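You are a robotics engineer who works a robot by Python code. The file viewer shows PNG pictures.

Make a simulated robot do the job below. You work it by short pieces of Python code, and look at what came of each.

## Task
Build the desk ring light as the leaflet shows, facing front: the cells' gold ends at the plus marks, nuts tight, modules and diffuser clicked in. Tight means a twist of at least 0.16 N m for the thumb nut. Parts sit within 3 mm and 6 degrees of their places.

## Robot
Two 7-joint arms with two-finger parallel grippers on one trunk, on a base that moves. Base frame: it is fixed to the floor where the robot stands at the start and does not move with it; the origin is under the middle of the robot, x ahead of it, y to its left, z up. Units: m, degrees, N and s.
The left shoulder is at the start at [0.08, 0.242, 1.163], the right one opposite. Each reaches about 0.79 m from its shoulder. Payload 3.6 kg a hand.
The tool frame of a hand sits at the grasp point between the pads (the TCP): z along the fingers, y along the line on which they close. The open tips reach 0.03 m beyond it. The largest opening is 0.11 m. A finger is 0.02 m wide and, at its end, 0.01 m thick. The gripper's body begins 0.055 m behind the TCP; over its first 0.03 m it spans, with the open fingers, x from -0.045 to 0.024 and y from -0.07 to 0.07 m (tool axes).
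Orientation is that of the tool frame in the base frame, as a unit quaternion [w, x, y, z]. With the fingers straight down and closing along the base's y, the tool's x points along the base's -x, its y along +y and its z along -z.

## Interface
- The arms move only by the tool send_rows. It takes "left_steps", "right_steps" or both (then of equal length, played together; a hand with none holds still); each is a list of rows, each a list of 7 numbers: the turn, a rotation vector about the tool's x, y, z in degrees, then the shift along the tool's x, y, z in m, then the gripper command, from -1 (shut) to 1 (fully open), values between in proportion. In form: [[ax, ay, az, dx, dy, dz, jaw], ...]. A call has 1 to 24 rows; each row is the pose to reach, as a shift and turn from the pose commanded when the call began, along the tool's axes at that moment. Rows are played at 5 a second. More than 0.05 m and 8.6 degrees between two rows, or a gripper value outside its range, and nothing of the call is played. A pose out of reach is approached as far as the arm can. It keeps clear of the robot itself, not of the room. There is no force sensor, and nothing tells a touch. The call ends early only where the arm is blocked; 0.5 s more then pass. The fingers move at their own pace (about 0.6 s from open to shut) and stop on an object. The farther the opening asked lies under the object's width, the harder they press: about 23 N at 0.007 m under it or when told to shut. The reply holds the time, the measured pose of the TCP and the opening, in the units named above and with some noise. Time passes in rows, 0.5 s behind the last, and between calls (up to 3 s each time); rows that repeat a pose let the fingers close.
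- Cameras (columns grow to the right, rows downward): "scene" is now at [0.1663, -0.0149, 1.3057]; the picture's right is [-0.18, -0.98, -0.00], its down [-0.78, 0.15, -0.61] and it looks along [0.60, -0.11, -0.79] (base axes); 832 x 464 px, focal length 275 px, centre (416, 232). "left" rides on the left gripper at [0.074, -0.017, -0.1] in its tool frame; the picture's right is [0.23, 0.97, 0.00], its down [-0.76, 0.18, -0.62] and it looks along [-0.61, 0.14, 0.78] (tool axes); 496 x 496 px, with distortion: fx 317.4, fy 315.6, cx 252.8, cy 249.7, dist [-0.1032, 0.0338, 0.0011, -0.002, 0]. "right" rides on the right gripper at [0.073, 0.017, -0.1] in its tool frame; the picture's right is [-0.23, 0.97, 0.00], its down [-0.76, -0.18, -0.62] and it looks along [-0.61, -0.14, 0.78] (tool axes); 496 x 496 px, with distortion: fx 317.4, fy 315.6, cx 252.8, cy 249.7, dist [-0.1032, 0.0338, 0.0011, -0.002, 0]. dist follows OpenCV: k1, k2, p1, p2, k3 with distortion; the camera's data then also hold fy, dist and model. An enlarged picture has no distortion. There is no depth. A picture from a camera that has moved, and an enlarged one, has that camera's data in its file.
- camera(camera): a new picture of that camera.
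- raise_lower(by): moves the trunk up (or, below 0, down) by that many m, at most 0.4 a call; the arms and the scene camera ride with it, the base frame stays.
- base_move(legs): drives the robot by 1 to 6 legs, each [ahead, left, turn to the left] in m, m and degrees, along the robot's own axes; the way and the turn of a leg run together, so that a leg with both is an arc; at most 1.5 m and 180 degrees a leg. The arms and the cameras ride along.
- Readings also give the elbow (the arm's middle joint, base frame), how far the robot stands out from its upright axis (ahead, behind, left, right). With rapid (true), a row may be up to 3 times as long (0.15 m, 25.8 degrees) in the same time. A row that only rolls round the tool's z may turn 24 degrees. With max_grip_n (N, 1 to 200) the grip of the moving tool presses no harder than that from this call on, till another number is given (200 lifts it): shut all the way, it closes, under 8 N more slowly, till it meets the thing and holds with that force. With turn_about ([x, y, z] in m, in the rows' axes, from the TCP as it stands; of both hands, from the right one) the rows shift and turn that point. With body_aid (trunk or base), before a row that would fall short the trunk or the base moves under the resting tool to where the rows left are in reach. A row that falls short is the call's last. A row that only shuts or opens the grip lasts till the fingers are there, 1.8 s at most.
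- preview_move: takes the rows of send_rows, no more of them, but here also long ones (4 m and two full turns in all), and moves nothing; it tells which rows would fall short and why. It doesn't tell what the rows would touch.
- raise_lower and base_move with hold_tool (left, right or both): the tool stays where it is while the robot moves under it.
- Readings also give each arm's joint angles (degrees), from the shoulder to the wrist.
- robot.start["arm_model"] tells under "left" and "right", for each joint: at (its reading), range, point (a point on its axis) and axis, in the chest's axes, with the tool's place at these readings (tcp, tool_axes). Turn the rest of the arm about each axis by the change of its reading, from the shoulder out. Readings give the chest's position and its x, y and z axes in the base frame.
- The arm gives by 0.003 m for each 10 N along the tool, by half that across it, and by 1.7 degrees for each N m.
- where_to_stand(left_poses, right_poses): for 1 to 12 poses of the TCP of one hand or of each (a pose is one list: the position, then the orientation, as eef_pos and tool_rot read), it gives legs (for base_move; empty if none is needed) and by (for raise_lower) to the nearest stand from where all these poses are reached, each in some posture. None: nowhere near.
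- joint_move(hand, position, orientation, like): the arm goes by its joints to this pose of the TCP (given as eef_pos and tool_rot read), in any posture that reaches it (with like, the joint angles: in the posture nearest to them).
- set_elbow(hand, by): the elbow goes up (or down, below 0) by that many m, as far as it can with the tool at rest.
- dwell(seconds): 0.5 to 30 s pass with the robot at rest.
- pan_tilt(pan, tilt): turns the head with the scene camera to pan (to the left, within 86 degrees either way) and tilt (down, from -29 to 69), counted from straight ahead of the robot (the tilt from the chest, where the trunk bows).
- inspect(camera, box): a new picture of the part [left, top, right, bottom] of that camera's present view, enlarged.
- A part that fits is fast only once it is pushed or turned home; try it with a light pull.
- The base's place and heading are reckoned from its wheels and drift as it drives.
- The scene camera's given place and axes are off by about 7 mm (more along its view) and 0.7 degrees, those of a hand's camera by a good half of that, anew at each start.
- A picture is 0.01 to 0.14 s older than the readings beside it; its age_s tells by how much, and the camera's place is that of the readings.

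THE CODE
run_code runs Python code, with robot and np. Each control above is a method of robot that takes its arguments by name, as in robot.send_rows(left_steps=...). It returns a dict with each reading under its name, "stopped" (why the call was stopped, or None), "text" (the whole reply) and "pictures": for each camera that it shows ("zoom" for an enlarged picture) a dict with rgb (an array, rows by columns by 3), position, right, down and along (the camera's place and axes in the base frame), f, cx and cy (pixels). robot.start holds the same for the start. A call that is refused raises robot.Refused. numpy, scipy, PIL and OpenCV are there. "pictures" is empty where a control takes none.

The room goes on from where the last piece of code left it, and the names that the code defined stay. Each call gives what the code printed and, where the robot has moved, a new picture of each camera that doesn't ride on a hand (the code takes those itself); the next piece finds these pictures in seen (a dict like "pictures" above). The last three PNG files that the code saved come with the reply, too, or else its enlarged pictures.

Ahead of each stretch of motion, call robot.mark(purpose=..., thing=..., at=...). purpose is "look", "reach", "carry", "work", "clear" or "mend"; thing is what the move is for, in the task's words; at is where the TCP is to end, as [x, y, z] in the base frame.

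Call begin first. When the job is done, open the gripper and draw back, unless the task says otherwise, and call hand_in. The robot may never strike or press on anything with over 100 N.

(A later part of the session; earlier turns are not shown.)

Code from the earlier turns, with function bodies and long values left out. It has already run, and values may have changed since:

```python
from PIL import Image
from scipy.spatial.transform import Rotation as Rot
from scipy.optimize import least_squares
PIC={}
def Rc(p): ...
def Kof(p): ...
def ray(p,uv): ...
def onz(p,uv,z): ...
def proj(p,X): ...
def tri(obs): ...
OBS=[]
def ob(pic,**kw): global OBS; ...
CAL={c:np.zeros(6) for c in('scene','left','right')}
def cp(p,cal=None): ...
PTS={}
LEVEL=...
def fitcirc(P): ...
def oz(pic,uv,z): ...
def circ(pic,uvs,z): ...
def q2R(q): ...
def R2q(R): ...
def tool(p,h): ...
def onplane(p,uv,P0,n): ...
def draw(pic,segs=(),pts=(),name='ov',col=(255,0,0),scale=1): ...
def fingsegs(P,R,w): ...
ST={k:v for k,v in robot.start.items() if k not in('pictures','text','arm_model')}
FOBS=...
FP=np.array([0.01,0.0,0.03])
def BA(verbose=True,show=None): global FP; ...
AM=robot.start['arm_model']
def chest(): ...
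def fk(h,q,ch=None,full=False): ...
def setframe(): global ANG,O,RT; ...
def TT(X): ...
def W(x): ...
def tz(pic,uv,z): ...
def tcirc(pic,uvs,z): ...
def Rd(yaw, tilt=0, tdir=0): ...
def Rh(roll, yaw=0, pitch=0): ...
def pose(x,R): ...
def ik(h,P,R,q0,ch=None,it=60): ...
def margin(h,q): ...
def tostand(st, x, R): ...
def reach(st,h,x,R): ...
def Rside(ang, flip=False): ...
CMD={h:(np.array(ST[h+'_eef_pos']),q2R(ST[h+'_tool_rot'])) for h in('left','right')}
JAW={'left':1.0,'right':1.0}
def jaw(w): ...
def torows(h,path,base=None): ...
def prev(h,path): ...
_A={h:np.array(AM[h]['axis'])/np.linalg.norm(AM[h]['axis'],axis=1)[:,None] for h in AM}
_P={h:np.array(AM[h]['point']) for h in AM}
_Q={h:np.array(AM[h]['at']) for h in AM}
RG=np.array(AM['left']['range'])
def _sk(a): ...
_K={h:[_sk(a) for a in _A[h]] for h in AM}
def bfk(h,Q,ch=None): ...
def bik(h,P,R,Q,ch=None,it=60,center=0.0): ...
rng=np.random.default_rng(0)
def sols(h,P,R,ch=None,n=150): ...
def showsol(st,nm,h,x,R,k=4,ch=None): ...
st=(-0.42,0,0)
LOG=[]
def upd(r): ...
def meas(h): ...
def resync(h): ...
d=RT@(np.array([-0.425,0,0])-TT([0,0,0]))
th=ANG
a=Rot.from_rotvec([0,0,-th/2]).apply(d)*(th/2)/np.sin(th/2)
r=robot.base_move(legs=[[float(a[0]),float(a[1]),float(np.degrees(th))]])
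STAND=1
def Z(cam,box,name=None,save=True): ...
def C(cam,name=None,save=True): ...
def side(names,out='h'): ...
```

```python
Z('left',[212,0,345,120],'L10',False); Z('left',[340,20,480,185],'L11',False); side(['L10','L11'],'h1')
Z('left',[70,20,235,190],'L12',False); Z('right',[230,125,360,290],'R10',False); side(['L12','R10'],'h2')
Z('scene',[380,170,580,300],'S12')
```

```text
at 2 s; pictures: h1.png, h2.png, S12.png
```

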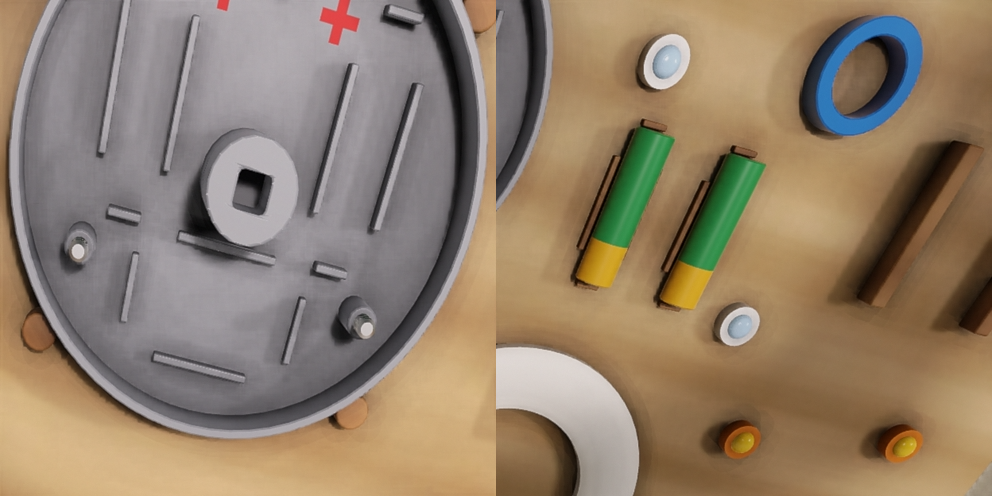

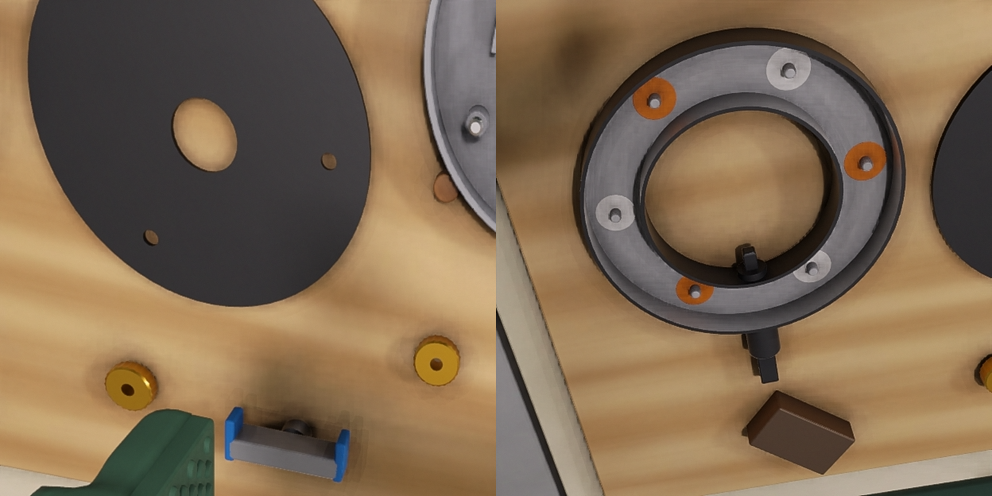

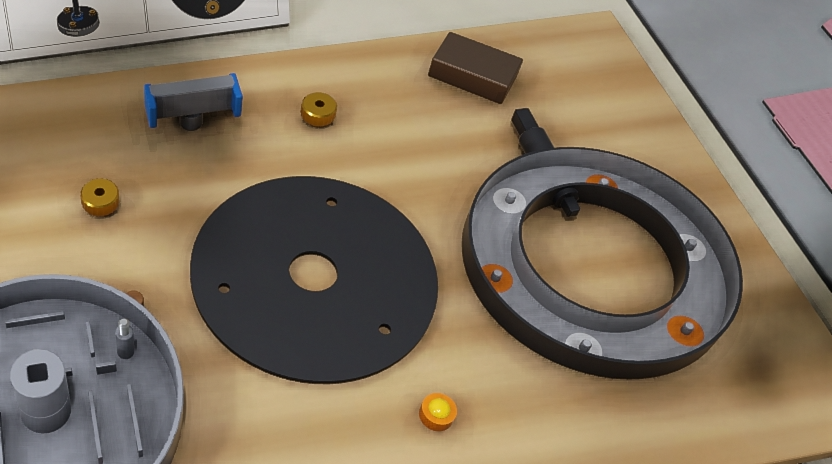

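```python
SO={0:np.zeros(3),1:np.zeros(3)}   # planar offset of each stand's frame into the present one (about the point C0)
C0=np.array([0.5,-0.28,0])
def cp(p,cal=None):
    if isinstance(p,str): p=PIC[p]
    c=(cal or CAL)[p['cam']]; R=Rc(p); q=dict(p)
    pos=np.array(p['position'])+R@c[:3]; R2=R@Rot.from_rotvec(c[3:]).as_matrix()
    s=SO[p['stand']]; Rs=Rot.from_rotvec([0,0,s[2]]).as_matrix()
    q['position']=C0+Rs@(pos-C0)+[s[0],s[1],0]; q['right'],q['down'],q['along']=(Rs@R2).T
    return q
def BA(verbose=True,show=None):
    global FP
    from collections import Counter
    cnt=Counter(o[1] for o in OBS); names=[n for n in cnt if cnt[n]>1]; obs=[o for o in OBS if o[1] in names]
    x0=np.concatenate([CAL[c] for c in CAL]+[FP]+[tri([(cp(o[0]),o[2]) for o in obs if o[1]==n])[0] for n in names])
    idx={n:i for i,n in enumerate(names)}
    pics=sorted(set(o[0] for o in obs)|set(o[0] for o in FOBS))
    keys=sorted(set((PIC[n]['cam'],PIC[n]['R']['t']) for n in pics)); kid={k:i for i,k in enumerate(keys)}
    n0=len(x0); x0=np.r_[x0,np.zeros(6*len(keys))]; n1=len(x0); x0=np.r_[x0,np.concatenate([SO[i] for i in range(STAND)])]
    RC={n:Rc(PIC[n]) for n in pics}; TL={i:tool(o[0],o[1]) for i,o in enumerate(FOBS)}
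    def nrm(n,uv): 
        d=RC[n].T@ray(PIC[n],uv)[1]; return d[:2]/d[2]
    N=np.array([nrm(o[0],o[2]) for o in obs]); NF=np.array([nrm(o[0],o[4]) for o in FOBS])
    pi={n:i for i,n in enumerate(pics)}; op=np.array([pi[o[0]] for o in obs]); ox=np.array([idx[o[1]] for o in obs])
    fs=np.array([PIC[n]['f'] for n in pics]); R0s=np.array([RC[n] for n in pics]); P0s=np.array([PIC[n]['position'] for n in pics])
    ci=np.array([list(CAL).index(PIC[n]['cam']) for n in pics]); ki=np.array([kid[(PIC[n]['cam'],PIC[n]['R']['t'])] for n in pics]); si=np.array([PIC[n]['stand'] for n in pics])
    fj=np.array([pi[o[0]] for o in FOBS]); fP=np.array([TL[i][0] for i in TL]); fR=np.array([TL[i][1] for i in TL]); fsx=np.array([o[2] for o in FOBS]); fsy=np.array([o[3] for o in FOBS])
    fw=np.array([PIC[o[0]]['R'][o[1]+'_opening'] for o in FOBS]); fsg=np.array([0.0002 if PIC[o[0]]['cam']==o[1] else 0.0006 for o in FOBS])
    def res(x):
        cal=x[:18].reshape(3,6); fp=x[18:21]; X=x[21:n0].reshape(-1,3); e=x[n0:n1].reshape(-1,6); so=np.r_[x[n1:],0,0,0].reshape(-1,3)
        c=cal[ci]+e[ki]; Ps=P0s+np.einsum('nij,nj->ni',R0s,c[:,:3]); Rs=R0s@Rot.from_rotvec(c[:,3:]).as_matrix()
        Rz=Rot.from_rotvec(so[si][:,2:]*[0,0,1]).as_matrix(); Ps=C0+np.einsum('nij,nj->ni',Rz,Ps-C0)+so[si]*[1,1,0]; Rs=Rz@Rs
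        q=np.einsum('ni,nij->nj',X[ox]-Ps[op],Rs[op]); sig=np.hypot(1.2/fs[op],0.00015/q[:,2])
        r=[((q[:,:2]/q[:,2:]-N)/sig[:,None]).ravel()]
        Xf=fP+np.einsum('nij,nj->ni',fR,np.c_[fsx*fp[0],fsy*(fw/2+fp[1]),fp[2]+0*fw]); c0=cal[ci[fj]]
        q=np.einsum('ni,nij->nj',Xf-P0s[fj]-np.einsum('nij,nj->ni',R0s[fj],c0[:,:3]),R0s[fj]@Rot.from_rotvec(c0[:,3:]).as_matrix())
        r.append(((q[:,:2]/q[:,2:]-NF)/np.hypot(2/fs[fj],fsg/q[:,2])[:,None]).ravel())
        for i,cn in enumerate(CAL):
            s=(0.005,0.008) if cn=='scene' else (0.003,0.005)
            r+=[cal[i,:3]/s[0],cal[i,3:]/s[1]]
        r+=[(fp-[0.01,0,0.03])/[0.001,0.0006,0.001],(e[:,:3]/0.0003).ravel(),(e[:,3:]/0.001).ravel(),x[n1:]/0.02]
        for L in LEVEL:
            z=[X[idx[n]][2] for n in L if n in idx]
            if len(z)>1: r.append((np.array(z)-np.mean(z))/0.0003)
        return np.concatenate(r)
    s=least_squares(res,x0,loss='soft_l1',x_scale=0.001,f_scale=2)
    for i,c in enumerate(CAL): CAL[c]=s.x[6*i:6*i+6].copy()
    FP=s.x[18:21].copy()
    for i in range(STAND): SO[i]=s.x[n1+3*i:n1+3*i+3].copy()
    for n in names: PTS[n]=s.x[21+3*idx[n]:24+3*idx[n]].copy()
    cov=np.linalg.inv(s.jac.T@s.jac); sd=np.sqrt(np.diag(cov))
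    for i,c in enumerate(CAL): print(c,(CAL[c][:3]*1000).round(1),np.degrees(CAL[c][3:]).round(2),'sd',(sd[6*i:6*i+3]*1000).round(1),np.degrees(sd[6*i+3:6*i+6]).round(2))
    r=s.fun[:2*len(obs)].reshape(-1,2); rf=s.fun[2*len(obs):2*len(obs)+2*len(FOBS)]
    print('FP',FP,'SO',SO,'rms',np.sqrt((r**2).mean()).round(2),'frms',np.sqrt((rf**2).mean()).round(2),'bad',[(o[0],o[1],rr.round(1)) for o,rr in zip(obs,r) if np.abs(rr).max()>2.5])
    e=s.x[n0:n1].reshape(-1,6); print('pose corr rms',(e[:,:3].std()*1000).round(2),np.degrees(e[:,3:].std()).round(3))
    setframe()
    if verbose:
        for n in names:
            if show is None or n in show: print(n,TT(PTS[n]),(sd[21+3*idx[n]:24+3*idx[n]]*1000).round(1))
ob('S10',plusL=(383,375.5),plusR=(489,356.5),sq=(410,188),studF=(431,356.5),studL=(264.5,153.5),studR=(541.5,111),pegFL=(261,422),pegFR=(612,360),w1=(62.5,399),cH1=(696,58))
ob('S11',w1=(690,272),w2=(506,128),w3=(127,233),o1=(448,45),o2=(250,103),n1=(232,416.5),blue=(479.5,342))
ob('L10',plusL=(339.5,21.5),sq=(252.5,192),studL=(365.5,329),studR=(78,251.5))
ob('L11',w1=(667-496,62),w2=(740-496,326),o1=(742-496,442),o2=(905-496,446),blue=(869-496,76))
ob('L12',cC=(204,134.5),cH1=(329.5,161),cH2=(151,237.5),n2=(436,364.5),n3=(128,389.5),studR=(476,127))
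ob('R10',rp1=(811-496,270),rp2=(867-496,166),rp3=(790-496,72),rp4=(653-496,102),rp5=(614.5-496,216),rp6=(695-496,294),wtA=(854-496,440),wtB=(778-496,402),wtC=(748-496,434),wtD=(823-496,474))
ob('S12',n2=(99.5,192),n3=(319,103.5),cH1=(224,288),cH2=(331.5,202),cH3=(384.5,329.5),cC=(313,271),o3=(439,408),rp1=(511,196),rp2=(496,274),rp3=(586,344),rp4=(688,326),rp5=(693,242),rp6=(605,181),wtA=(432,59),wtB=(508,86),wtC=(522,59),wtD=(449,33),sq=(37,372.5))
LEVEL[-2]=['rp1','rp2','rp3','rp4','rp5','rp6']
BA()
```

```text
scene [ 5.2 -3.7  3. ] [-0.22  0.75 -0.38] sd [0.9 1.3 1.4] [0.14 0.1  0.1 ]
left [-0.4 -0.8 -0.8] [-0.25  0.24  0.18] sd [0.4 0.7 1.3] [0.17 0.12 0.08]
right [-4.4  2.4  2.3] [-0.21  0.18 -0.18] sd [0.5 0.7 1.3] [0.13 0.17 0.1 ]
FP [0.0098 0.0007 0.03  ] SO {0: array([ 0.0003,  0.0005, -0.0024]), 1: array([0., 0., 0.])} rms 0.77 frms 0.35 bad [('R0', 'pegFL', array([1.1, 3.2])), ('R10', 'wtB', array([1.9, 5. ])), ('R10', 'wtC', array([0.9, 6.4]))]
pose corr rms 0.1 0.029
[ 0.5466 -0.2825  0.    ] -14.952168972633007
plusL [-0.0461  0.0181  0.8153] [1.3 0.7 2.2]
plusR [-0.0465 -0.0182  0.8155] [1.3 0.7 2.2]
sq [-0.0002  0.      0.8571] [1.3 0.7 2. ]
studF [-0.056  -0.0001  0.8469] [1.2 0.7 2. ]
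studL [0.0281 0.0486 0.8467] [1.4 0.8 2.1]
studR [ 0.0279 -0.0485  0.8468] [1.3 0.6 2. ]
pegFL [-0.0579  0.058   0.821 ] [1.3 0.8 2.2]
pegFR [-0.0578 -0.0585  0.8212] [1.2 0.7 2.2]
w1 [-0.0367  0.1223  0.8199] [1.4 1.  2.1]
n2 [ 0.1391 -0.0494  0.8245] [1.7 0.8 2.3]
w2 [0.054  0.2123 0.8199] [1.8 1.2 2.1]
w3 [0.0295 0.373  0.8199] [2.  1.8 2.2]
o1 [0.1095 0.2478 0.8199] [2.  1.4 2.2]
o2 [0.0913 0.3367 0.82  ] [2.1 1.7 2.2]
n1 [-0.0658  0.301   0.8246] [1.6 1.6 2.2]
blue [-0.0517  0.2071  0.825 ] [1.5 1.2 2.2]
bcFL [-0.1017  0.3978  0.8123] [2.  2.1 3. ]
n3 [ 0.189  -0.2069  0.8245] [1.8 1.2 2.3]
cH1 [ 0.0601 -0.113   0.8152] [1.4 0.7 2.2]
cH2 [ 0.1122 -0.1946  0.8152] [1.5 1.  2.2]
cH3 [ 0.0152 -0.199   0.8152] [1.3 0.9 2.2]
cC [ 0.0623 -0.1689  0.8152] [1.4 0.9 2.2]
o3 [-0.0411 -0.2108  0.8198] [1.2 0.9 2.1]
wtA [ 0.213  -0.2966  0.8284] [2.1 1.6 2.5]
wtB [ 0.1785 -0.3367  0.8282] [2.  1.8 2.5]
wtC [ 0.2009 -0.3583  0.8283] [2.1 1.9 2.5]
rp1 [ 0.0926 -0.3084  0.8196] [1.5 1.3 2.3]
silT [0.2012 0.2301 0.9072] [5.8 1.6 4.3]
rp2 [ 0.0377 -0.2763  0.8197] [1.4 1.1 2.3]
rp4 [-0.0176 -0.3725  0.8197] [1.2 1.3 2.3]
rp5 [ 0.0375 -0.4045  0.8198] [1.4 1.6 2.3]
wtD [ 0.2378 -0.3174  0.8283] [2.2 1.8 2.5]
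rp3 [-0.0176 -0.3082  0.8197] [1.3 1.1 2.3]
rp6 [ 0.0935 -0.3724  0.8197] [1.6 1.6 2.3]
at 2 s; pictures: none, as the robot has not moved
```

```python
ob('R10',wtB=(778-496,391),wtC=(748-496,425),wtA=(853-496,427)); ob('R10',wtA=None,wtB=None,wtC=None,wtD=None)
def t2(*a):
    X,e=tri([(cp(a[i]),a[i+1]) for i in range(0,len(a),2)]); return TT(X),e
print('Lin front',t2('S10',(356,345),'L10',(353,65)),'rear',t2('S10',(347.5,239),'L10',(314,214)))
print('Lout front',t2('S10',(292,356),'L10',(418,84)),'rear',t2('S10',(286,250),'L10',(375,231)))
print('Rin front',t2('S10',(506,319),'L10',(196,16)),'rear',t2('S10',(491,216),'L10',(165,174)))
print('Rout rear',t2('S10',(550,207),'L10',(101,155)))
print('stop L front',t2('S10',(328,390),'L10',(404,15)),'L rear',t2('S10',(315,207),'L10',(330,272)),'R rear',t2('S10',(515,174),'L10',(123,216)))
print('wt rear',t2('S10',(406,102),'L10',(198,369)),'wt L',t2('S10',(327,135),'L10',(286,363)),t2('S10',(331,181),'L10',(302,298)),'wt R',t2('S10',(488,111),'L10',(124,321)),t2('S10',(493,155),'L10',(135,253)))
print('wt front',tz('L10',(179,239),0.8215),tz('L10',(274,263),0.8215))
for nm,pts in[('cellR',[(641-496,128),(675-496,137),(576-496,279),(610-496,289)]),('cellL',[(729-496,153),(766-496,163),(661-496,299),(696-496,310)])]:
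    print(nm,[tz('L11',u,0.8205) for u in pts])
print(t2('S11',(571,243),'L1',(242,241)),t2('S11',(673,227),'L1',(120,181)))
def cylsegs(a,b,r,n=24):
    a=np.array(a);b=np.array(b);d=(b-a)/np.linalg.norm(b-a); u=np.cross(d,[0.3,0.5,0.81]);u/=np.linalg.norm(u);v=np.cross(d,u)
    t=np.linspace(0,2*np.pi,n+1)[:,None]; c=r*(np.cos(t)*u+np.sin(t)*v); return [a+c,b+c]
S=cylsegs(W([-0.0125,0.1305,0.8205]),W([0.0525,0.1305,0.8205]),0.0088)+cylsegs(W([-0.0125,0.1755,0.8205]),W([0.0525,0.1755,0.8205]),0.0088)
Z('left',[345,45,430,130],'L13',False)
side([draw('L13',S,name=None),draw('L1',S,name=None)],'h1'); draw('S11',S,name='h2')
```

```text
Lin front (array([-0.0363,  0.0254,  0.8208]), [0.1, 0.1]) rear (array([0.0034, 0.0254, 0.8219]), [0.1, 0.1])
Lout front (array([-0.0365,  0.0467,  0.8214]), [0.1, 0.1]) rear (array([0.0033, 0.047 , 0.8214]), [0.1, 0.1])
Rin front (array([-0.0365, -0.0255,  0.8212]), [0.2, 0.2]) rear (array([ 0.0041, -0.0255,  0.82  ]), [0.3, 0.3])
Rout rear (array([ 0.0039, -0.0469,  0.8198]), [0.3, 0.3])
stop L front (array([-0.051 ,  0.0358,  0.8226]), [0.2, 0.2]) L rear (array([0.0179, 0.0359, 0.8224]), [0.1, 0.1]) R rear (array([ 0.0182, -0.0363,  0.8222]), [0.2, 0.2])
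wt rear (array([ 0.0573, -0.0003,  0.8204]), [0.2, 0.2]) wt L (array([0.0483, 0.03  , 0.8203]), [0.2, 0.2]) (array([0.0275, 0.0293, 0.8222]), [0.1, 0.1]) wt R (array([ 0.0486, -0.0298,  0.819 ]), [0.6, 0.6]) (array([ 0.0276, -0.0298,  0.8221]), [0.1, 0.1])
wt front [ 0.0204 -0.0164  0.8215] [0.0198 0.0168 0.8215]
cellR [array([-0.0121,  0.1231,  0.8205]), array([-0.0125,  0.1395,  0.8205]), array([0.0522, 0.1218, 0.8205]), array([0.0527, 0.1401, 0.8205])]
cellL [array([-0.0124,  0.1663,  0.8205]), array([-0.0127,  0.1848,  0.8205]), array([0.0513, 0.1669, 0.8205]), array([0.0521, 0.1866, 0.8205])]
(array([-0.0136,  0.1743,  0.8226]), [0.5, 0.5]) (array([-0.0135,  0.13  ,  0.8214]), [0.3, 0.3])
at 2 s; pictures: h1.png, h2.png
```

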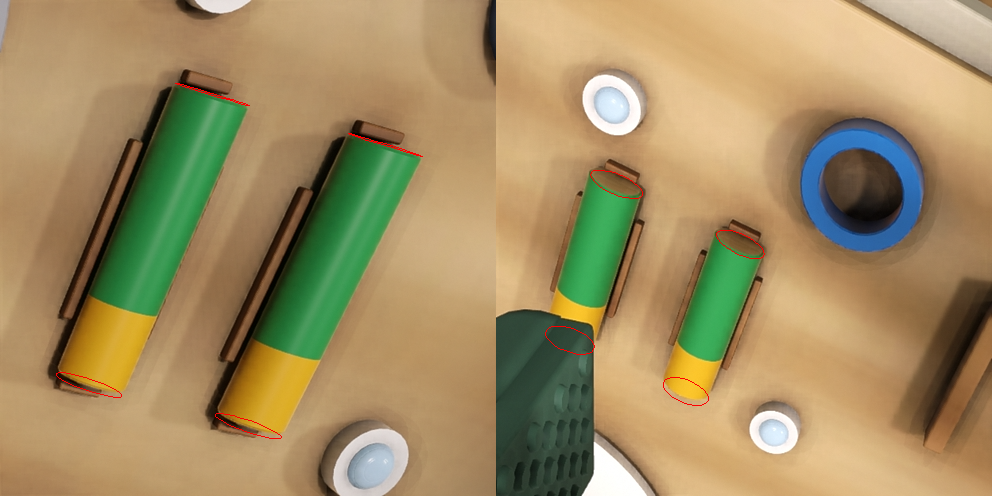

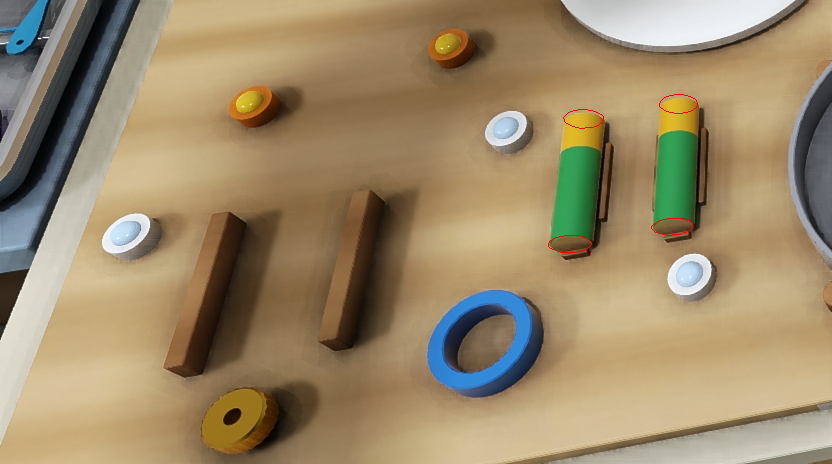

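```python
def interp(A,B,s):
    rv=Rot.from_matrix(A[1].T@B[1]).as_rotvec()
    return (A[0]+(B[0]-A[0])*s, A[1]@Rot.from_rotvec(rv*s).as_matrix(), A[2]+(B[2]-A[2])*s)
def mkpath(start,wps,v=0.04,w=8.0,blend=0.03,ease=True):
    # wps: (P,R,jaw[,v]) ; corners are rounded; returns rows of poses
    K=[start]+[x[:3] for x in wps]; V=[x[3] if len(x)>3 else v for x in wps]
    def dist(A,B): return max(np.linalg.norm(A[0]-B[0]),np.degrees(Rot.from_matrix(A[1].T@B[1]).magnitude())*0.002,1e-9)
    L=[dist(K[i],K[i+1]) for i in range(len(V))]; D=[start]; DV=[]
    cut=[0]+[min(blend,0.45*L[i],0.45*L[i+1]) for i in range(len(V)-1)]+[0]
    for i in range(len(V)):
        s0,s1=cut[i]/L[i],1-cut[i+1]/L[i]
        for s in np.linspace(s0,s1,41)[1:]: D.append(interp(K[i],K[i+1],s)); DV.append(V[i])
        if i<len(V)-1 and cut[i+1]>0:
            A=D[-1];B=K[i+1];Cc=interp(K[i+1],K[i+2],cut[i+1]/L[i+1])
            for s in np.linspace(0,1,21)[1:]: D.append(interp(interp(A,B,s),interp(B,Cc,s),s)); DV.append(1/((1-s)/V[i]+s/V[i+1]))
    c=[0]
    for i in range(len(DV)):
        a,b=D[i],D[i+1]; rv=np.degrees(Rot.from_matrix(a[1].T@b[1]).as_rotvec())
        c.append(c[-1]+max(np.linalg.norm(a[0]-b[0])/DV[i],np.linalg.norm(rv)/w,1e-9))
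    c=np.array(c); T=c[-1]
    if ease and T>2.5:
        n=int(np.ceil(T+1.0)); st=np.ones(n); st[0]=0.55; st[-1]=0.45; u=np.cumsum(st)/st.sum()*T
    else:
        n=max(1,int(np.ceil(T-1e-6))); u=np.arange(1,n+1)/n*T
    out=[]
    for x in u:
        i=min(max(np.searchsorted(c,x)-1,0),len(DV)-1); out.append(interp(D[i],D[i+1],np.clip((x-c[i])/(c[i+1]-c[i]),0,1)))
    return out
def cur(h): return (CMD[h][0],CMD[h][1],JAW[h])
def err(h):
    P,R=meas(h); return (P-CMD[h][0])@RT*1000, np.degrees(Rot.from_matrix(R@CMD[h][1].T).as_rotvec())@RT
def rep(h):
    e=err(h); print(h,'t',ST['t'],'tcp',TT(ST[h+'_eef_pos']),'err mm',e[0].round(1),'deg',e[1].round(2),'open',ST[h+'_opening'],'q',np.round(ST[h+'_joint angles']).astype(int),'chest',ST['chest position'])
def play(paths,quiet=False,**kw):
    n=max(len(p) for p in paths.values())
    for h in paths: paths[h]=list(paths[h])+[paths[h][-1]]*(n-len(paths[h]))
    k=int(np.ceil(n/24)); b=np.linspace(0,n,k+1).round().astype(int)
    for i in range(k):
        r=robot.send_rows(**{h+'_steps':torows(h,paths[h][b[i]:b[i+1]]) for h in paths},**kw); upd(r)
        for h in paths: P,R,j=paths[h][b[i+1]-1]; CMD[h]=(P,R); JAW[h]=j
        extra=[l for l in r['text'].split('\n') if not any(l.startswith(k_) for k_ in ST)]
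        if extra: print(extra)
        if r['stopped']:
            print('STOPPED',r['stopped']); print(r['text'])
            for h in paths: rep(h); resync(h)
            raise RuntimeError('stopped')
    if not quiet:
        for h in paths: rep(h)
    return r
def pv(h,path):
    k=max(1,int(np.ceil(len(path)/24))); p=path[::-1][::k][::-1]; t=prev(h,p); return t
def go(h,wps,check=True,v=0.04,w=8.0,blend=0.03,ease=True,**kw):
    path=mkpath(cur(h),wps,v,w,blend,ease)
    if check:
        t=pv(h,path)
        if 'fall short' in t and 'would fall short:' in t: print(t); raise RuntimeError('preview')
    return play({h:path},**kw)
def mark(p,t,X): robot.mark(purpose=p,thing=t,at=[float(v) for v in X])
TIP=0.03
tgt=W([0.0267,0.1305,0.819+TIP+0.045])
path=mkpath(cur('left'),[(tgt+[0,0,0.06],Rd(0),jaw(0.034)),(tgt,Rd(0),jaw(0.034))]); print(len(path),pv('left',path))
mark('reach','cell',tgt-[0,0,0.045])
r=play({'left':path}); print(r['text'])
C('left','l2')
```

```text
9 every row is in reach
left t 4.9 tcp [0.0266 0.1316 0.8935] err mm [-0.1  1.1 -0.5] deg [ 0.14 -0.21 -0.34] open 0.0343 q [ 105   33 -112  110 -116   84 -128] chest [0.1952, -0.1893, 1.1663]
t: 4.9
left_eef_pos: [0.6063, -0.1622, 0.8935]
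left_tool_rot: [0.002, 0.133, 0.991, 0.001]
left_opening: 0.0343
left_joint angles: [105.2, 33.3, -111.7, 109.9, -116.4, 84.0, -128.2]
left_elbow: [0.5824, 0.113, 1.1796]
right_eef_pos: [0.3397, -0.6034, 1.1438]
right_tool_rot: [0.0, 0.13, 0.991, 0.001]
right_opening: 0.1098
right_joint angles: [26.3, 142.5, -7.6, 129.7, 163.8, -84.3, 43.2]
right_elbow: [0.0585, -0.6045, 1.4048]
left joints allow a turn about the tool's z of: [50.0, -330.0]
trunk travel left (down, up): [-0.28, 0.484]
robot x, y, heading: [0.1358, -0.1757, -15.0]
stands out: [0.509, 0.317, 0.46, 0.508]
chest position: [0.1952, -0.1893, 1.1663]
chest axes: [[0.9519, -0.2568, -0.167], [0.2604, 0.9655, 0.0002], [0.1612, -0.0436, 0.986]]
head pan, tilt: [-10.6, 52.3]
at 5 s; pictures: scene, l2.png
```

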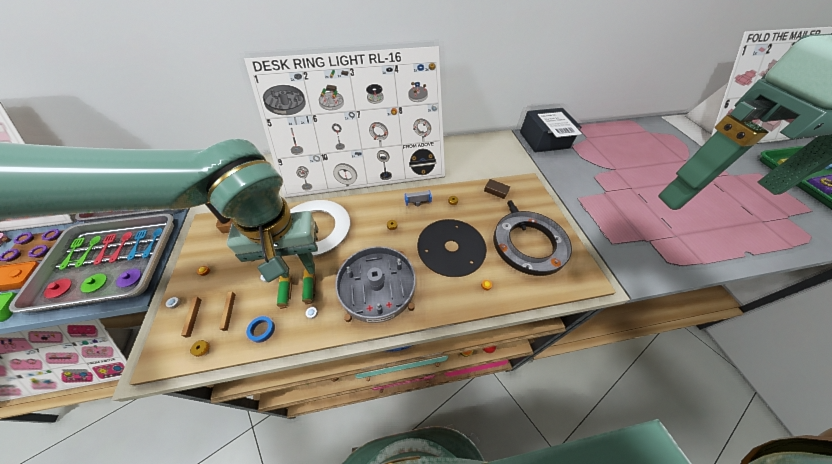

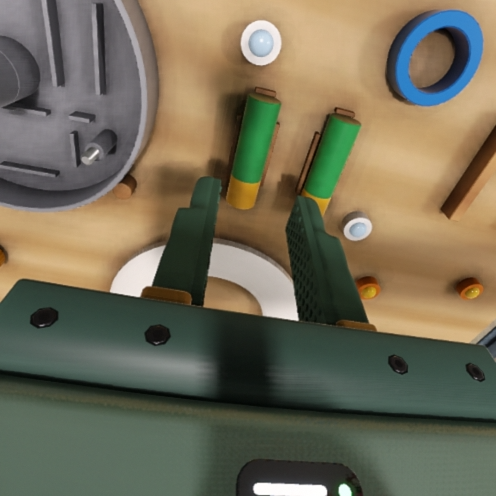

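```python
def zat(cam,X,size,name,save=False):
    p=C(cam); u=proj(cp(p),X)[0]; Wd,Ht=p['rgb'].shape[1::-1]
    sx=size*Wd/Ht/2; sy=size/2
    l=np.clip(u[0]-sx,0,Wd-2*sx); t=np.clip(u[1]-sy,0,Ht-2*sy)
    return Z(cam,[l,t,l+2*sx,t+2*sy],name,save)
zat('left',PTS['w1'],84,'a1');zat('left',PTS['w2'],150,'a2');zat('left',PTS['studL'],120,'a3');Z('left',[185,85,365,265],'a4',False)
side(['a1','a2'],'h1');side(['a3','a4'],'h2')
for n,k in(('a1','w1'),('a2','w2'),('a2','o1'),('a3','studL')): print(n,k,proj(cp(n),PTS[k]))
P,R=meas('left')
print(proj(cp('a4'),[P+R@[sx*FP[0],sy*(ST['left_opening']/2+FP[1]),FP[2]] for sx,sy in((1,-1),(1,1),(-1,1))]))
```

```text
a1 w1 [[245.982 226.697]]
a2 w2 [[240.2987 251.0568]]
a2 o1 [[275.9464 453.8027]]
a3 studL [[256.6453 255.9303]]
[[ 91.0876 251.1368]
 [293.2517 294.4586]
 [261.3463 385.2915]]
at 5 s; pictures: h1.png, h2.png
```

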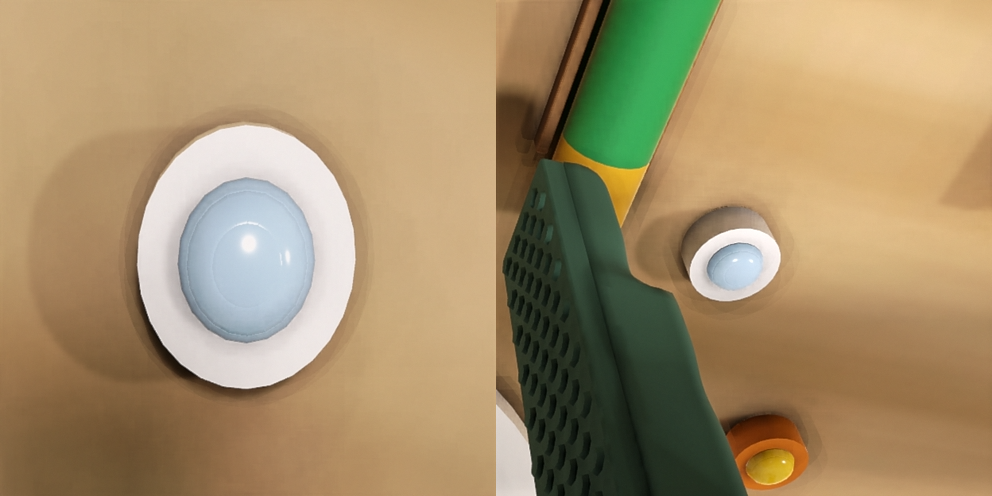

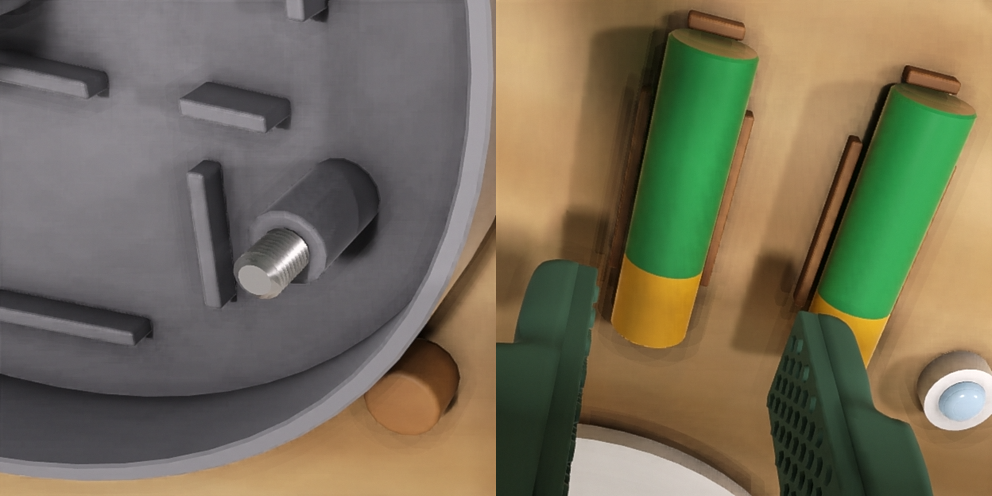

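```python
for n,h in(('fa','left'),('l1','left'),('L13','left'),('l2','left'),('a1','left'),('a4','left'),('fc','right'),('r1','right'),('R10','right')):
    p=PIC[n]; P,R=tool(p,h); print(n,(p['position']-P)@R,np.degrees(Rot.from_matrix(R.T@Rc(p)).as_rotvec()),p['position'],p['age_s'])
for n in('S0','S10'): print(PIC[n]['position'])
```

```text
fa [ 0.0739 -0.0187 -0.0995] [-32.5679 -25.8208  73.8388] [ 0.4014 -0.0371  1.2629] 0.026
l1 [ 0.0723 -0.0184 -0.0993] [-32.6706 -25.6262  73.7514] [ 0.5161 -0.3156  1.2619] 0.033
L13 [ 0.0723 -0.0184 -0.0993] [-32.6706 -25.6262  73.7514] [ 0.5161 -0.3156  1.2619] 0.033
l2 [ 0.0722 -0.0163 -0.1014] [-32.4442 -25.8402  73.6347] [ 0.5319 -0.159   0.9946] 0.046
a1 [ 0.0722 -0.0163 -0.1014] [-32.4442 -25.8402  73.6347] [ 0.5319 -0.159   0.9946] 0.046
a4 [ 0.0722 -0.0163 -0.1014] [-32.4442 -25.8402  73.6347] [ 0.5319 -0.159   0.9946] 0.046
fc [ 0.0738  0.0164 -0.0998] [-27.3913 -34.5582  98.732 ] [ 0.2338 -0.3453  1.2428] 0.028
r1 [ 0.0728  0.0165 -0.0996] [-27.1635 -34.3691  98.8953] [ 0.2733 -0.5697  1.2424] 0.035
R10 [ 0.0728  0.0165 -0.0996] [-27.1635 -34.3691  98.8953] [ 0.2733 -0.5697  1.2424] 0.035
[ 0.1663 -0.0149  1.3057]
[ 0.2938 -0.2334  1.3055]
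at 5 s; pictures: none, as the robot has not moved
```

```python
NOM={'left':(np.array([0.0737,-0.017,-0.1]),Rot.from_rotvec(np.radians([-32.56,-25.76,73.74])).as_matrix()),
     'right':(np.array([0.0733,0.017,-0.1]),Rot.from_rotvec(np.radians([-27.28,-34.46,98.81])).as_matrix())}
def ravg(Rs,w=None): return Rot.from_matrix(np.array(Rs)).mean(w).as_matrix()
def fixpic(p):
    if p['cam']=='scene' or 'raw' in p: return p
    h=p['cam']; t,Rn=NOM[h]; P1,R1=tool(p,h); R2=Rc(p)@Rn.T; R=ravg([R1,R2]); P2=np.array(p['position'])-R@t
    p['raw']=(np.array(p['position']),Rc(p)); P=0.55*P1+0.45*P2; p['T']=(P,R)
    p['position']=P+R@t; p['right'],p['down'],p['along']=(R@Rn).T
    return p
def tool(p,h):
    if isinstance(p,str): p=PIC[p]
    if p['cam']==h and 'T' in p: return p['T']
    r=p['R']; return np.array(r[h+'_eef_pos']),q2R(r[h+'_tool_rot'])
for n in PIC: fixpic(PIC[n])
def Z(cam,box,name=None,save=True):
    p=robot.inspect(camera=cam, box=[int(round(b)) for b in box])['pictures']['zoom']; p['cam']=cam; p['R']=dict(ST); p['stand']=STAND; p['cmd']=dict(CMD); fixpic(p)
    if name:
        PIC[name]=p
        if save: Image.fromarray(p['rgb']).save(name+'.png')
    return p
def C(cam,name=None,save=True):
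    p=robot.camera(camera=cam)['pictures'][cam]; p['cam']=cam; p['R']=dict(ST); p['stand']=STAND; p['cmd']=dict(CMD); fixpic(p)
    if name:
        PIC[name]=p
        if save: Image.fromarray(p['rgb']).save(name+'.png')
    return p
import inspect as _i
SIGP,SIGR=0.0006,0.0013
def BA(verbose=True,show=None):
    global FP,ECOR
    from collections import Counter
    cnt=Counter(o[1] for o in OBS); names=[n for n in cnt if cnt[n]>1]; obs=[o for o in OBS if o[1] in names]
    x0=np.concatenate([CAL[c] for c in CAL]+[FP]+[tri([(cp(o[0]),o[2]) for o in obs if o[1]==n])[0] for n in names])
    idx={n:i for i,n in enumerate(names)}
    pics=sorted(set(o[0] for o in obs)|set(o[0] for o in FOBS))
    keys=sorted(set((PIC[n]['cam'],PIC[n]['R']['t']) for n in pics)); kid={k:i for i,k in enumerate(keys)}
    n0=len(x0); x0=np.r_[x0,np.zeros(6*len(keys))]; n1=len(x0); x0=np.r_[x0,np.concatenate([SO[i] for i in range(STAND)])]
    RC={n:Rc(PIC[n]) for n in pics}; TL={i:tool(o[0],o[1]) for i,o in enumerate(FOBS)}
    def nrm(n,uv): 
        d=RC[n].T@ray(PIC[n],uv)[1]; return d[:2]/d[2]
    N=np.array([nrm(o[0],o[2]) for o in obs]); NF=np.array([nrm(o[0],o[4]) for o in FOBS])
    pi={n:i for i,n in enumerate(pics)}; op=np.array([pi[o[0]] for o in obs]); ox=np.array([idx[o[1]] for o in obs])
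    fs=np.array([PIC[n]['f'] for n in pics]); R0s=np.array([RC[n] for n in pics]); P0s=np.array([PIC[n]['position'] for n in pics])
    ci=np.array([list(CAL).index(PIC[n]['cam']) for n in pics]); ki=np.array([kid[(PIC[n]['cam'],PIC[n]['R']['t'])] for n in pics]); si=np.array([PIC[n]['stand'] for n in pics])
    fj=np.array([pi[o[0]] for o in FOBS]); fP=np.array([TL[i][0] for i in TL]); fR=np.array([TL[i][1] for i in TL]); fsx=np.array([o[2] for o in FOBS]); fsy=np.array([o[3] for o in FOBS])
    fw=np.array([PIC[o[0]]['R'][o[1]+'_opening'] for o in FOBS]); fsg=np.array([0.0002 if PIC[o[0]]['cam']==o[1] else 0.0013 for o in FOBS])
    ks=np.array([1.4 if k[0]=='scene' else 1 for k in keys])[:,None]
    def res(x):
        cal=x[:18].reshape(3,6); fp=x[18:21]; X=x[21:n0].reshape(-1,3); e=x[n0:n1].reshape(-1,6); so=np.r_[x[n1:],0,0,0].reshape(-1,3)
        c=cal[ci]+e[ki]; Ps=P0s+np.einsum('nij,nj->ni',R0s,c[:,:3]); Rs=R0s@Rot.from_rotvec(c[:,3:]).as_matrix()
        Rz=Rot.from_rotvec(so[si][:,2:]*[0,0,1]).as_matrix(); Ps=C0+np.einsum('nij,nj->ni',Rz,Ps-C0)+so[si]*[1,1,0]; Rs=Rz@Rs
        q=np.einsum('ni,nij->nj',X[ox]-Ps[op],Rs[op]); sig=np.hypot(1.0/fs[op],0.00012/q[:,2])
        r=[((q[:,:2]/q[:,2:]-N)/sig[:,None]).ravel()]
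        Xf=fP+np.einsum('nij,nj->ni',fR,np.c_[fsx*fp[0],fsy*(fw/2+fp[1]),fp[2]+0*fw]); c0=cal[ci[fj]]
        q=np.einsum('ni,nij->nj',Xf-P0s[fj]-np.einsum('nij,nj->ni',R0s[fj],c0[:,:3]),R0s[fj]@Rot.from_rotvec(c0[:,3:]).as_matrix())
        r.append(((q[:,:2]/q[:,2:]-NF)/np.hypot(2/fs[fj],fsg/q[:,2])[:,None]).ravel())
        for i,cn in enumerate(CAL):
            s=(0.005,0.008) if cn=='scene' else (0.003,0.005)
            r+=[cal[i,:3]/s[0],cal[i,3:]/s[1]]
        r+=[(fp-[0.01,0,0.03])/[0.001,0.0006,0.001],(e[:,:3]/SIGP/ks).ravel(),(e[:,3:]/SIGR/ks).ravel(),x[n1:]/0.02]
        for L in LEVEL:
            z=[X[idx[n]][2] for n in L if n in idx]
            if len(z)>1: r.append((np.array(z)-np.mean(z))/0.0002)
        return np.concatenate(r)
    s=least_squares(res,x0,loss='soft_l1',x_scale=0.001,f_scale=2)
    for i,c in enumerate(CAL): CAL[c]=s.x[6*i:6*i+6].copy()
    FP=s.x[18:21].copy()
    for i in range(STAND): SO[i]=s.x[n1+3*i:n1+3*i+3].copy()
    for n in names: PTS[n]=s.x[21+3*idx[n]:24+3*idx[n]].copy()
    cov=np.linalg.inv(s.jac.T@s.jac); sd=np.sqrt(np.diag(cov))
    for i,c in enumerate(CAL): print(c,(CAL[c][:3]*1000).round(1),np.degrees(CAL[c][3:]).round(2),'sd',(sd[6*i:6*i+3]*1000).round(1),np.degrees(sd[6*i+3:6*i+6]).round(2))
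    r=s.fun[:2*len(obs)].reshape(-1,2); rf=s.fun[2*len(obs):2*len(obs)+2*len(FOBS)]
    print('FP',FP,'SO',SO,'rms',np.sqrt((r**2).mean()).round(2),'frms',np.sqrt((rf**2).mean()).round(2),'bad',[(o[0],o[1],rr.round(1)) for o,rr in zip(obs,r) if np.abs(rr).max()>3])
    e=s.x[n0:n1].reshape(-1,6); print('pose corr rms',(e[:,:3].std()*1000).round(2),np.degrees(e[:,3:].std()).round(3))
    ECOR={k:e[i] for k,i in kid.items()}
    setframe()
    if verbose:
        for n in names:
            if show is None or n in show: print(n,TT(PTS[n]),(sd[21+3*idx[n]:24+3*idx[n]]*1000).round(1))
ECOR={}
def cp(p,cal=None):
    if isinstance(p,str): p=PIC[p]
    c=(cal or CAL)[p['cam']]+ECOR.get((p['cam'],p['R']['t']),0); R=Rc(p); q=dict(p)
    pos=np.array(p['position'])+R@c[:3]; R2=R@Rot.from_rotvec(c[3:]).as_matrix()
    s=SO[p['stand']]; Rs=Rot.from_rotvec([0,0,s[2]]).as_matrix()
    q['position']=C0+Rs@(pos-C0)+[s[0],s[1],0]; q['right'],q['down'],q['along']=(Rs@R2).T
    return q
ob('a1',w1=(246,257));ob('a2',w2=(735-496,265),o1=(770-496,463.5));ob('a3',studL=(253.5,279.5))
FOBS+=[('a4','left',1,1,(798-496,311)),('a4','left',-1,1,(766-496,404)),('a2','left',1,1,(540-496,158)),('a2','left',-1,1,(502-496,270))]
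BA(show=['w1','w2','studL','sq','plusL','blue','cC'])
print(err('left'),TT(PIC['a1']['T'][0]))
S=cylsegs(W([-0.0125,0.1305,0.8205]),W([0.0525,0.1305,0.8205]),0.009)+cylsegs(W([-0.0125,0.1755,0.8205]),W([0.0525,0.1755,0.8205]),0.009)
print(t2('a4',(712-496,46),'L13',(212,94),'S11',(673,227)),t2('a4',(933-496,102),'L13',(387,145),'S11',(571,243)))
draw('a4',S+fingsegs(*PIC['a4']['T'],ST['left_opening']),name='h1',scale=2)
```

```text
scene [ 5.3 -3.4  3.8] [-0.13  0.79 -0.33] sd [1.  1.3 1.3] [0.14 0.12 0.11]
left [-2.  -2.1 -0.3] [-0.4   0.19  0.25] sd [0.4 0.7 1.1] [0.14 0.11 0.09]
right [-5.   2.3  2.8] [-0.21  0.19 -0.18] sd [0.5 0.7 1. ] [0.14 0.15 0.09]
FP [0.0098 0.0005 0.0298] SO {0: array([ 0.0009, -0.0006, -0.0029]), 1: array([0., 0., 0.])} rms 0.67 frms 0.62 bad [('R0', 'pegFL', array([1.4, 4.1])), ('S12', 'wtB', array([-3. , -0.2]))]
pose corr rms 0.18 0.02
[ 0.547  -0.2838  0.    ] -15.082561349837759
plusL [-0.046   0.018   0.8157] [0.8 0.5 1.5]
sq [-0.0003  0.      0.8575] [0.8 0.5 1.4]
studL [0.028  0.0485 0.8472] [0.8 0.5 1.4]
w1 [-0.0366  0.1221  0.8202] [0.8 0.6 1.4]
w2 [0.0541 0.2119 0.8202] [1.  0.7 1.4]
blue [-0.0516  0.2067  0.8252] [0.9 0.7 1.6]
cC [ 0.0622 -0.1686  0.8159] [0.9 0.8 1.5]
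(array([-0.0848,  1.1312, -0.5   ]), array([ 0.1439, -0.212 , -0.3356])) [0.0263 0.1331 0.8941]
(array([-0.0126,  0.1298,  0.8212]), [0.5, 0.2, 0.3]) (array([-0.0127,  0.1743,  0.8224]), [0.5, 0.3, 0.3])
at 5 s; pictures: h1.png
```

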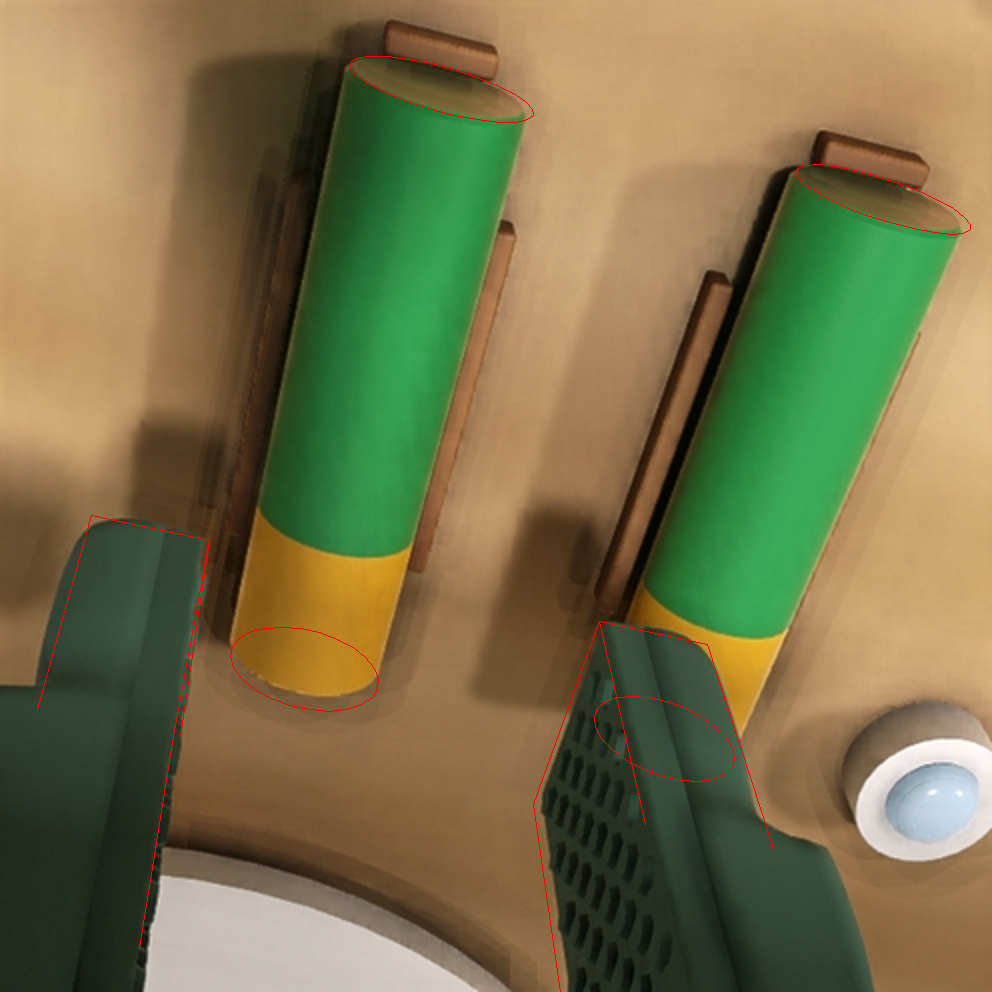

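```python
def absorb(h,g=0.5,T=None):
    P,R=T or C(h)['T']; P0,R0=CMD[h]
    CMD[h]=(P0+g*(P-P0),R0@Rot.from_rotvec(g*Rot.from_matrix(R0.T@R).as_rotvec()).as_matrix())
def grip(h,w=None,n=1,**kw):
    P,R,_=cur(h); return play({h:[(P,R,-1.0 if w is None else jaw(w))]*n},**kw)
absorb('left',0.7)
mark('reach','cell',W([0.027,0.130,0.8492]))
path=mkpath(cur('left'),[(W([0.027,0.130,0.8492]),Rd(0),jaw(0.03))],v=0.02)
P,R,_=path[-1]
play({'left':path+[(P,R,jaw(0.03)),(P,R,-1.0)]})
Z('left',[170,130,330,290],'g1',False); zat('scene',P-[0,0,0.02],80,'g1s'); side(['g1','g1s'])
```

```text
left t 6.3 tcp [0.0272 0.1301 0.8486] err mm [ 0.2  0.1 -0.6] deg [0.11 0.02 0.26] open 0.0167 q [ 100   31 -114  106 -120   80 -126] chest [0.1952, -0.1891, 1.1663]
at 6 s; pictures: scene, h.png
```

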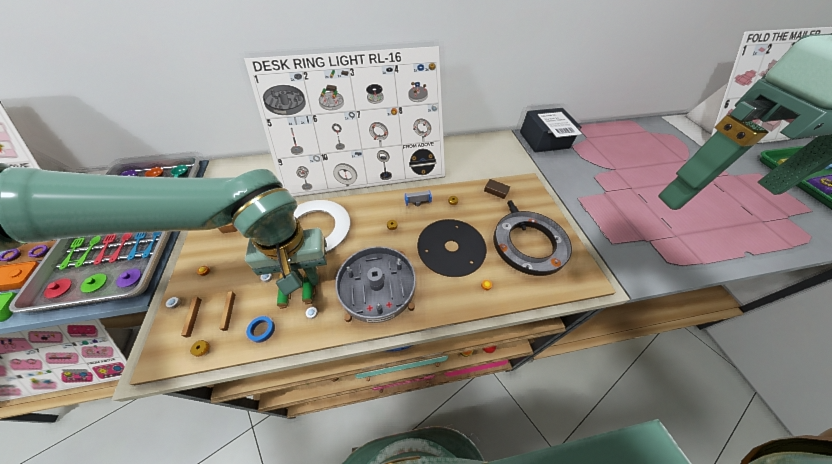

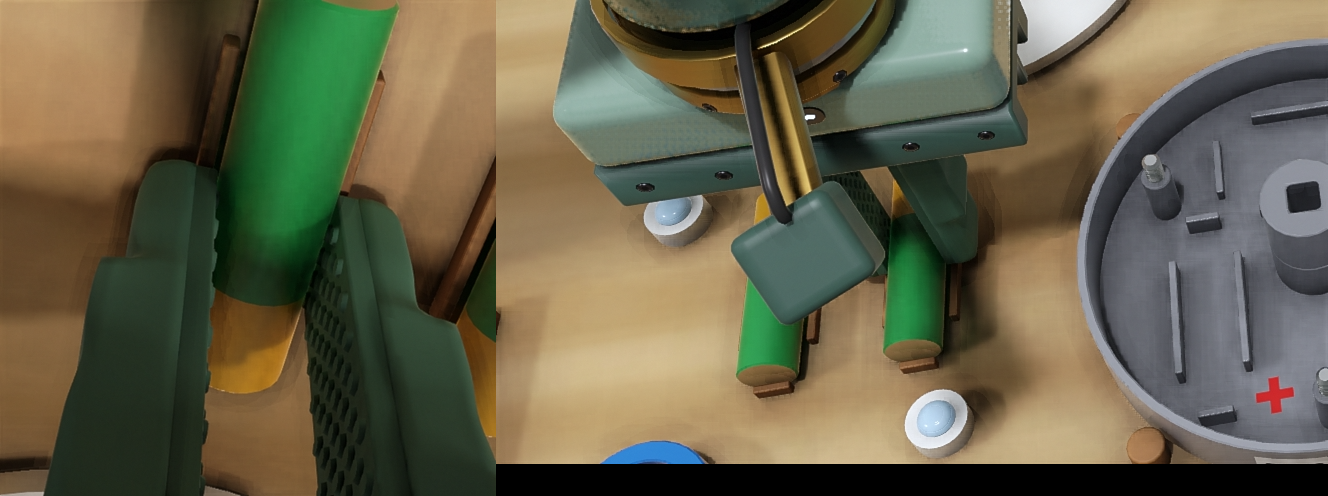

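```python
def torows(h,path,base=None):
    P0,R0=base or CMD[h]; rows=[]; last=np.zeros(3)
    for P,R,j in path:
        rv=Rot.from_matrix(R0.T@R).as_rotvec(); a=np.linalg.norm(rv)
        if a>1e-6:
            alt=rv*(a-2*np.pi)/a
            if np.linalg.norm(alt-last)<np.linalg.norm(rv-last): rv=alt
        last=rv; rows.append([*map(float,np.degrees(rv)),*map(float,R0.T@(P-P0)),float(j)])
    return rows
absorb('left',0.3)
tg=W([-0.0235,-0.036,0.8527])
wps=[(W([0.027,0.130,0.90]),Rd(0),-1,0.025),(W([0.012,0.075,0.925]),Rd(70),-1),(W([-0.012,0.0,0.925]),Rd(150),-1),(tg+[0,0,0.05],Rd(180),-1),(tg+[0,0,0.016],Rd(180),-1,0.02)]
path=mkpath(cur('left'),wps,w=13); print(len(path),pv('left',path))
mark('carry','cell',tg)
try: play({'left':path})
except robot.Refused as e:
    print('refused',e)
    path=mkpath(cur('left'),wps,w=8.4); print(len(path)); play({'left':path})
C('left','l3')
```

```text
18 every row is in reach
refused row 3 steps farther than a row can; nothing moved
26
left t 12.3 tcp [-0.0247 -0.0354  0.8674] err mm [-1.2  0.6 -1.3] deg [ 0.1   0.13 -0.09] open 0.0167 q [  81    8  -90   98 -144  110   55] chest [0.195, -0.1892, 1.1667]
at 12 s; pictures: scene, l3.png
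```

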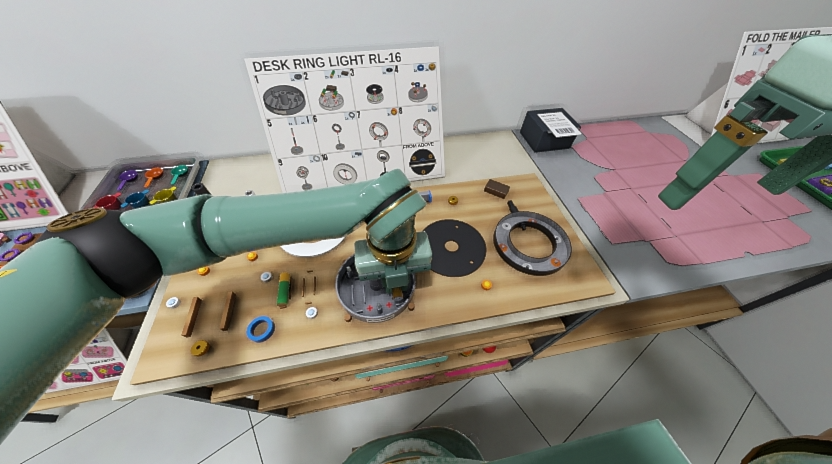

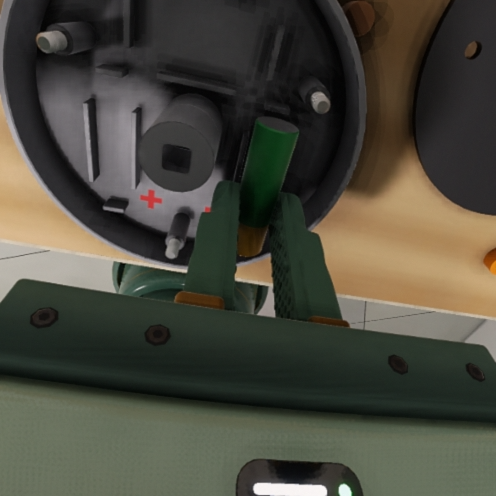

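```python
Z('left',[115,115,260,265],'b1',False);Z('left',[230,65,350,185],'b2',False);zat('left',PTS['studL'],84,'b3');zat('left',PTS['cH1'],84,'b4')
side(['b1','b2'],'h1');side(['b3','b4'],'h2')
zat('scene',W([-0.02,-0.02,0.83]),78,'bs',True)
```

```text
at 12 s; pictures: h1.png, h2.png, bs.png
```

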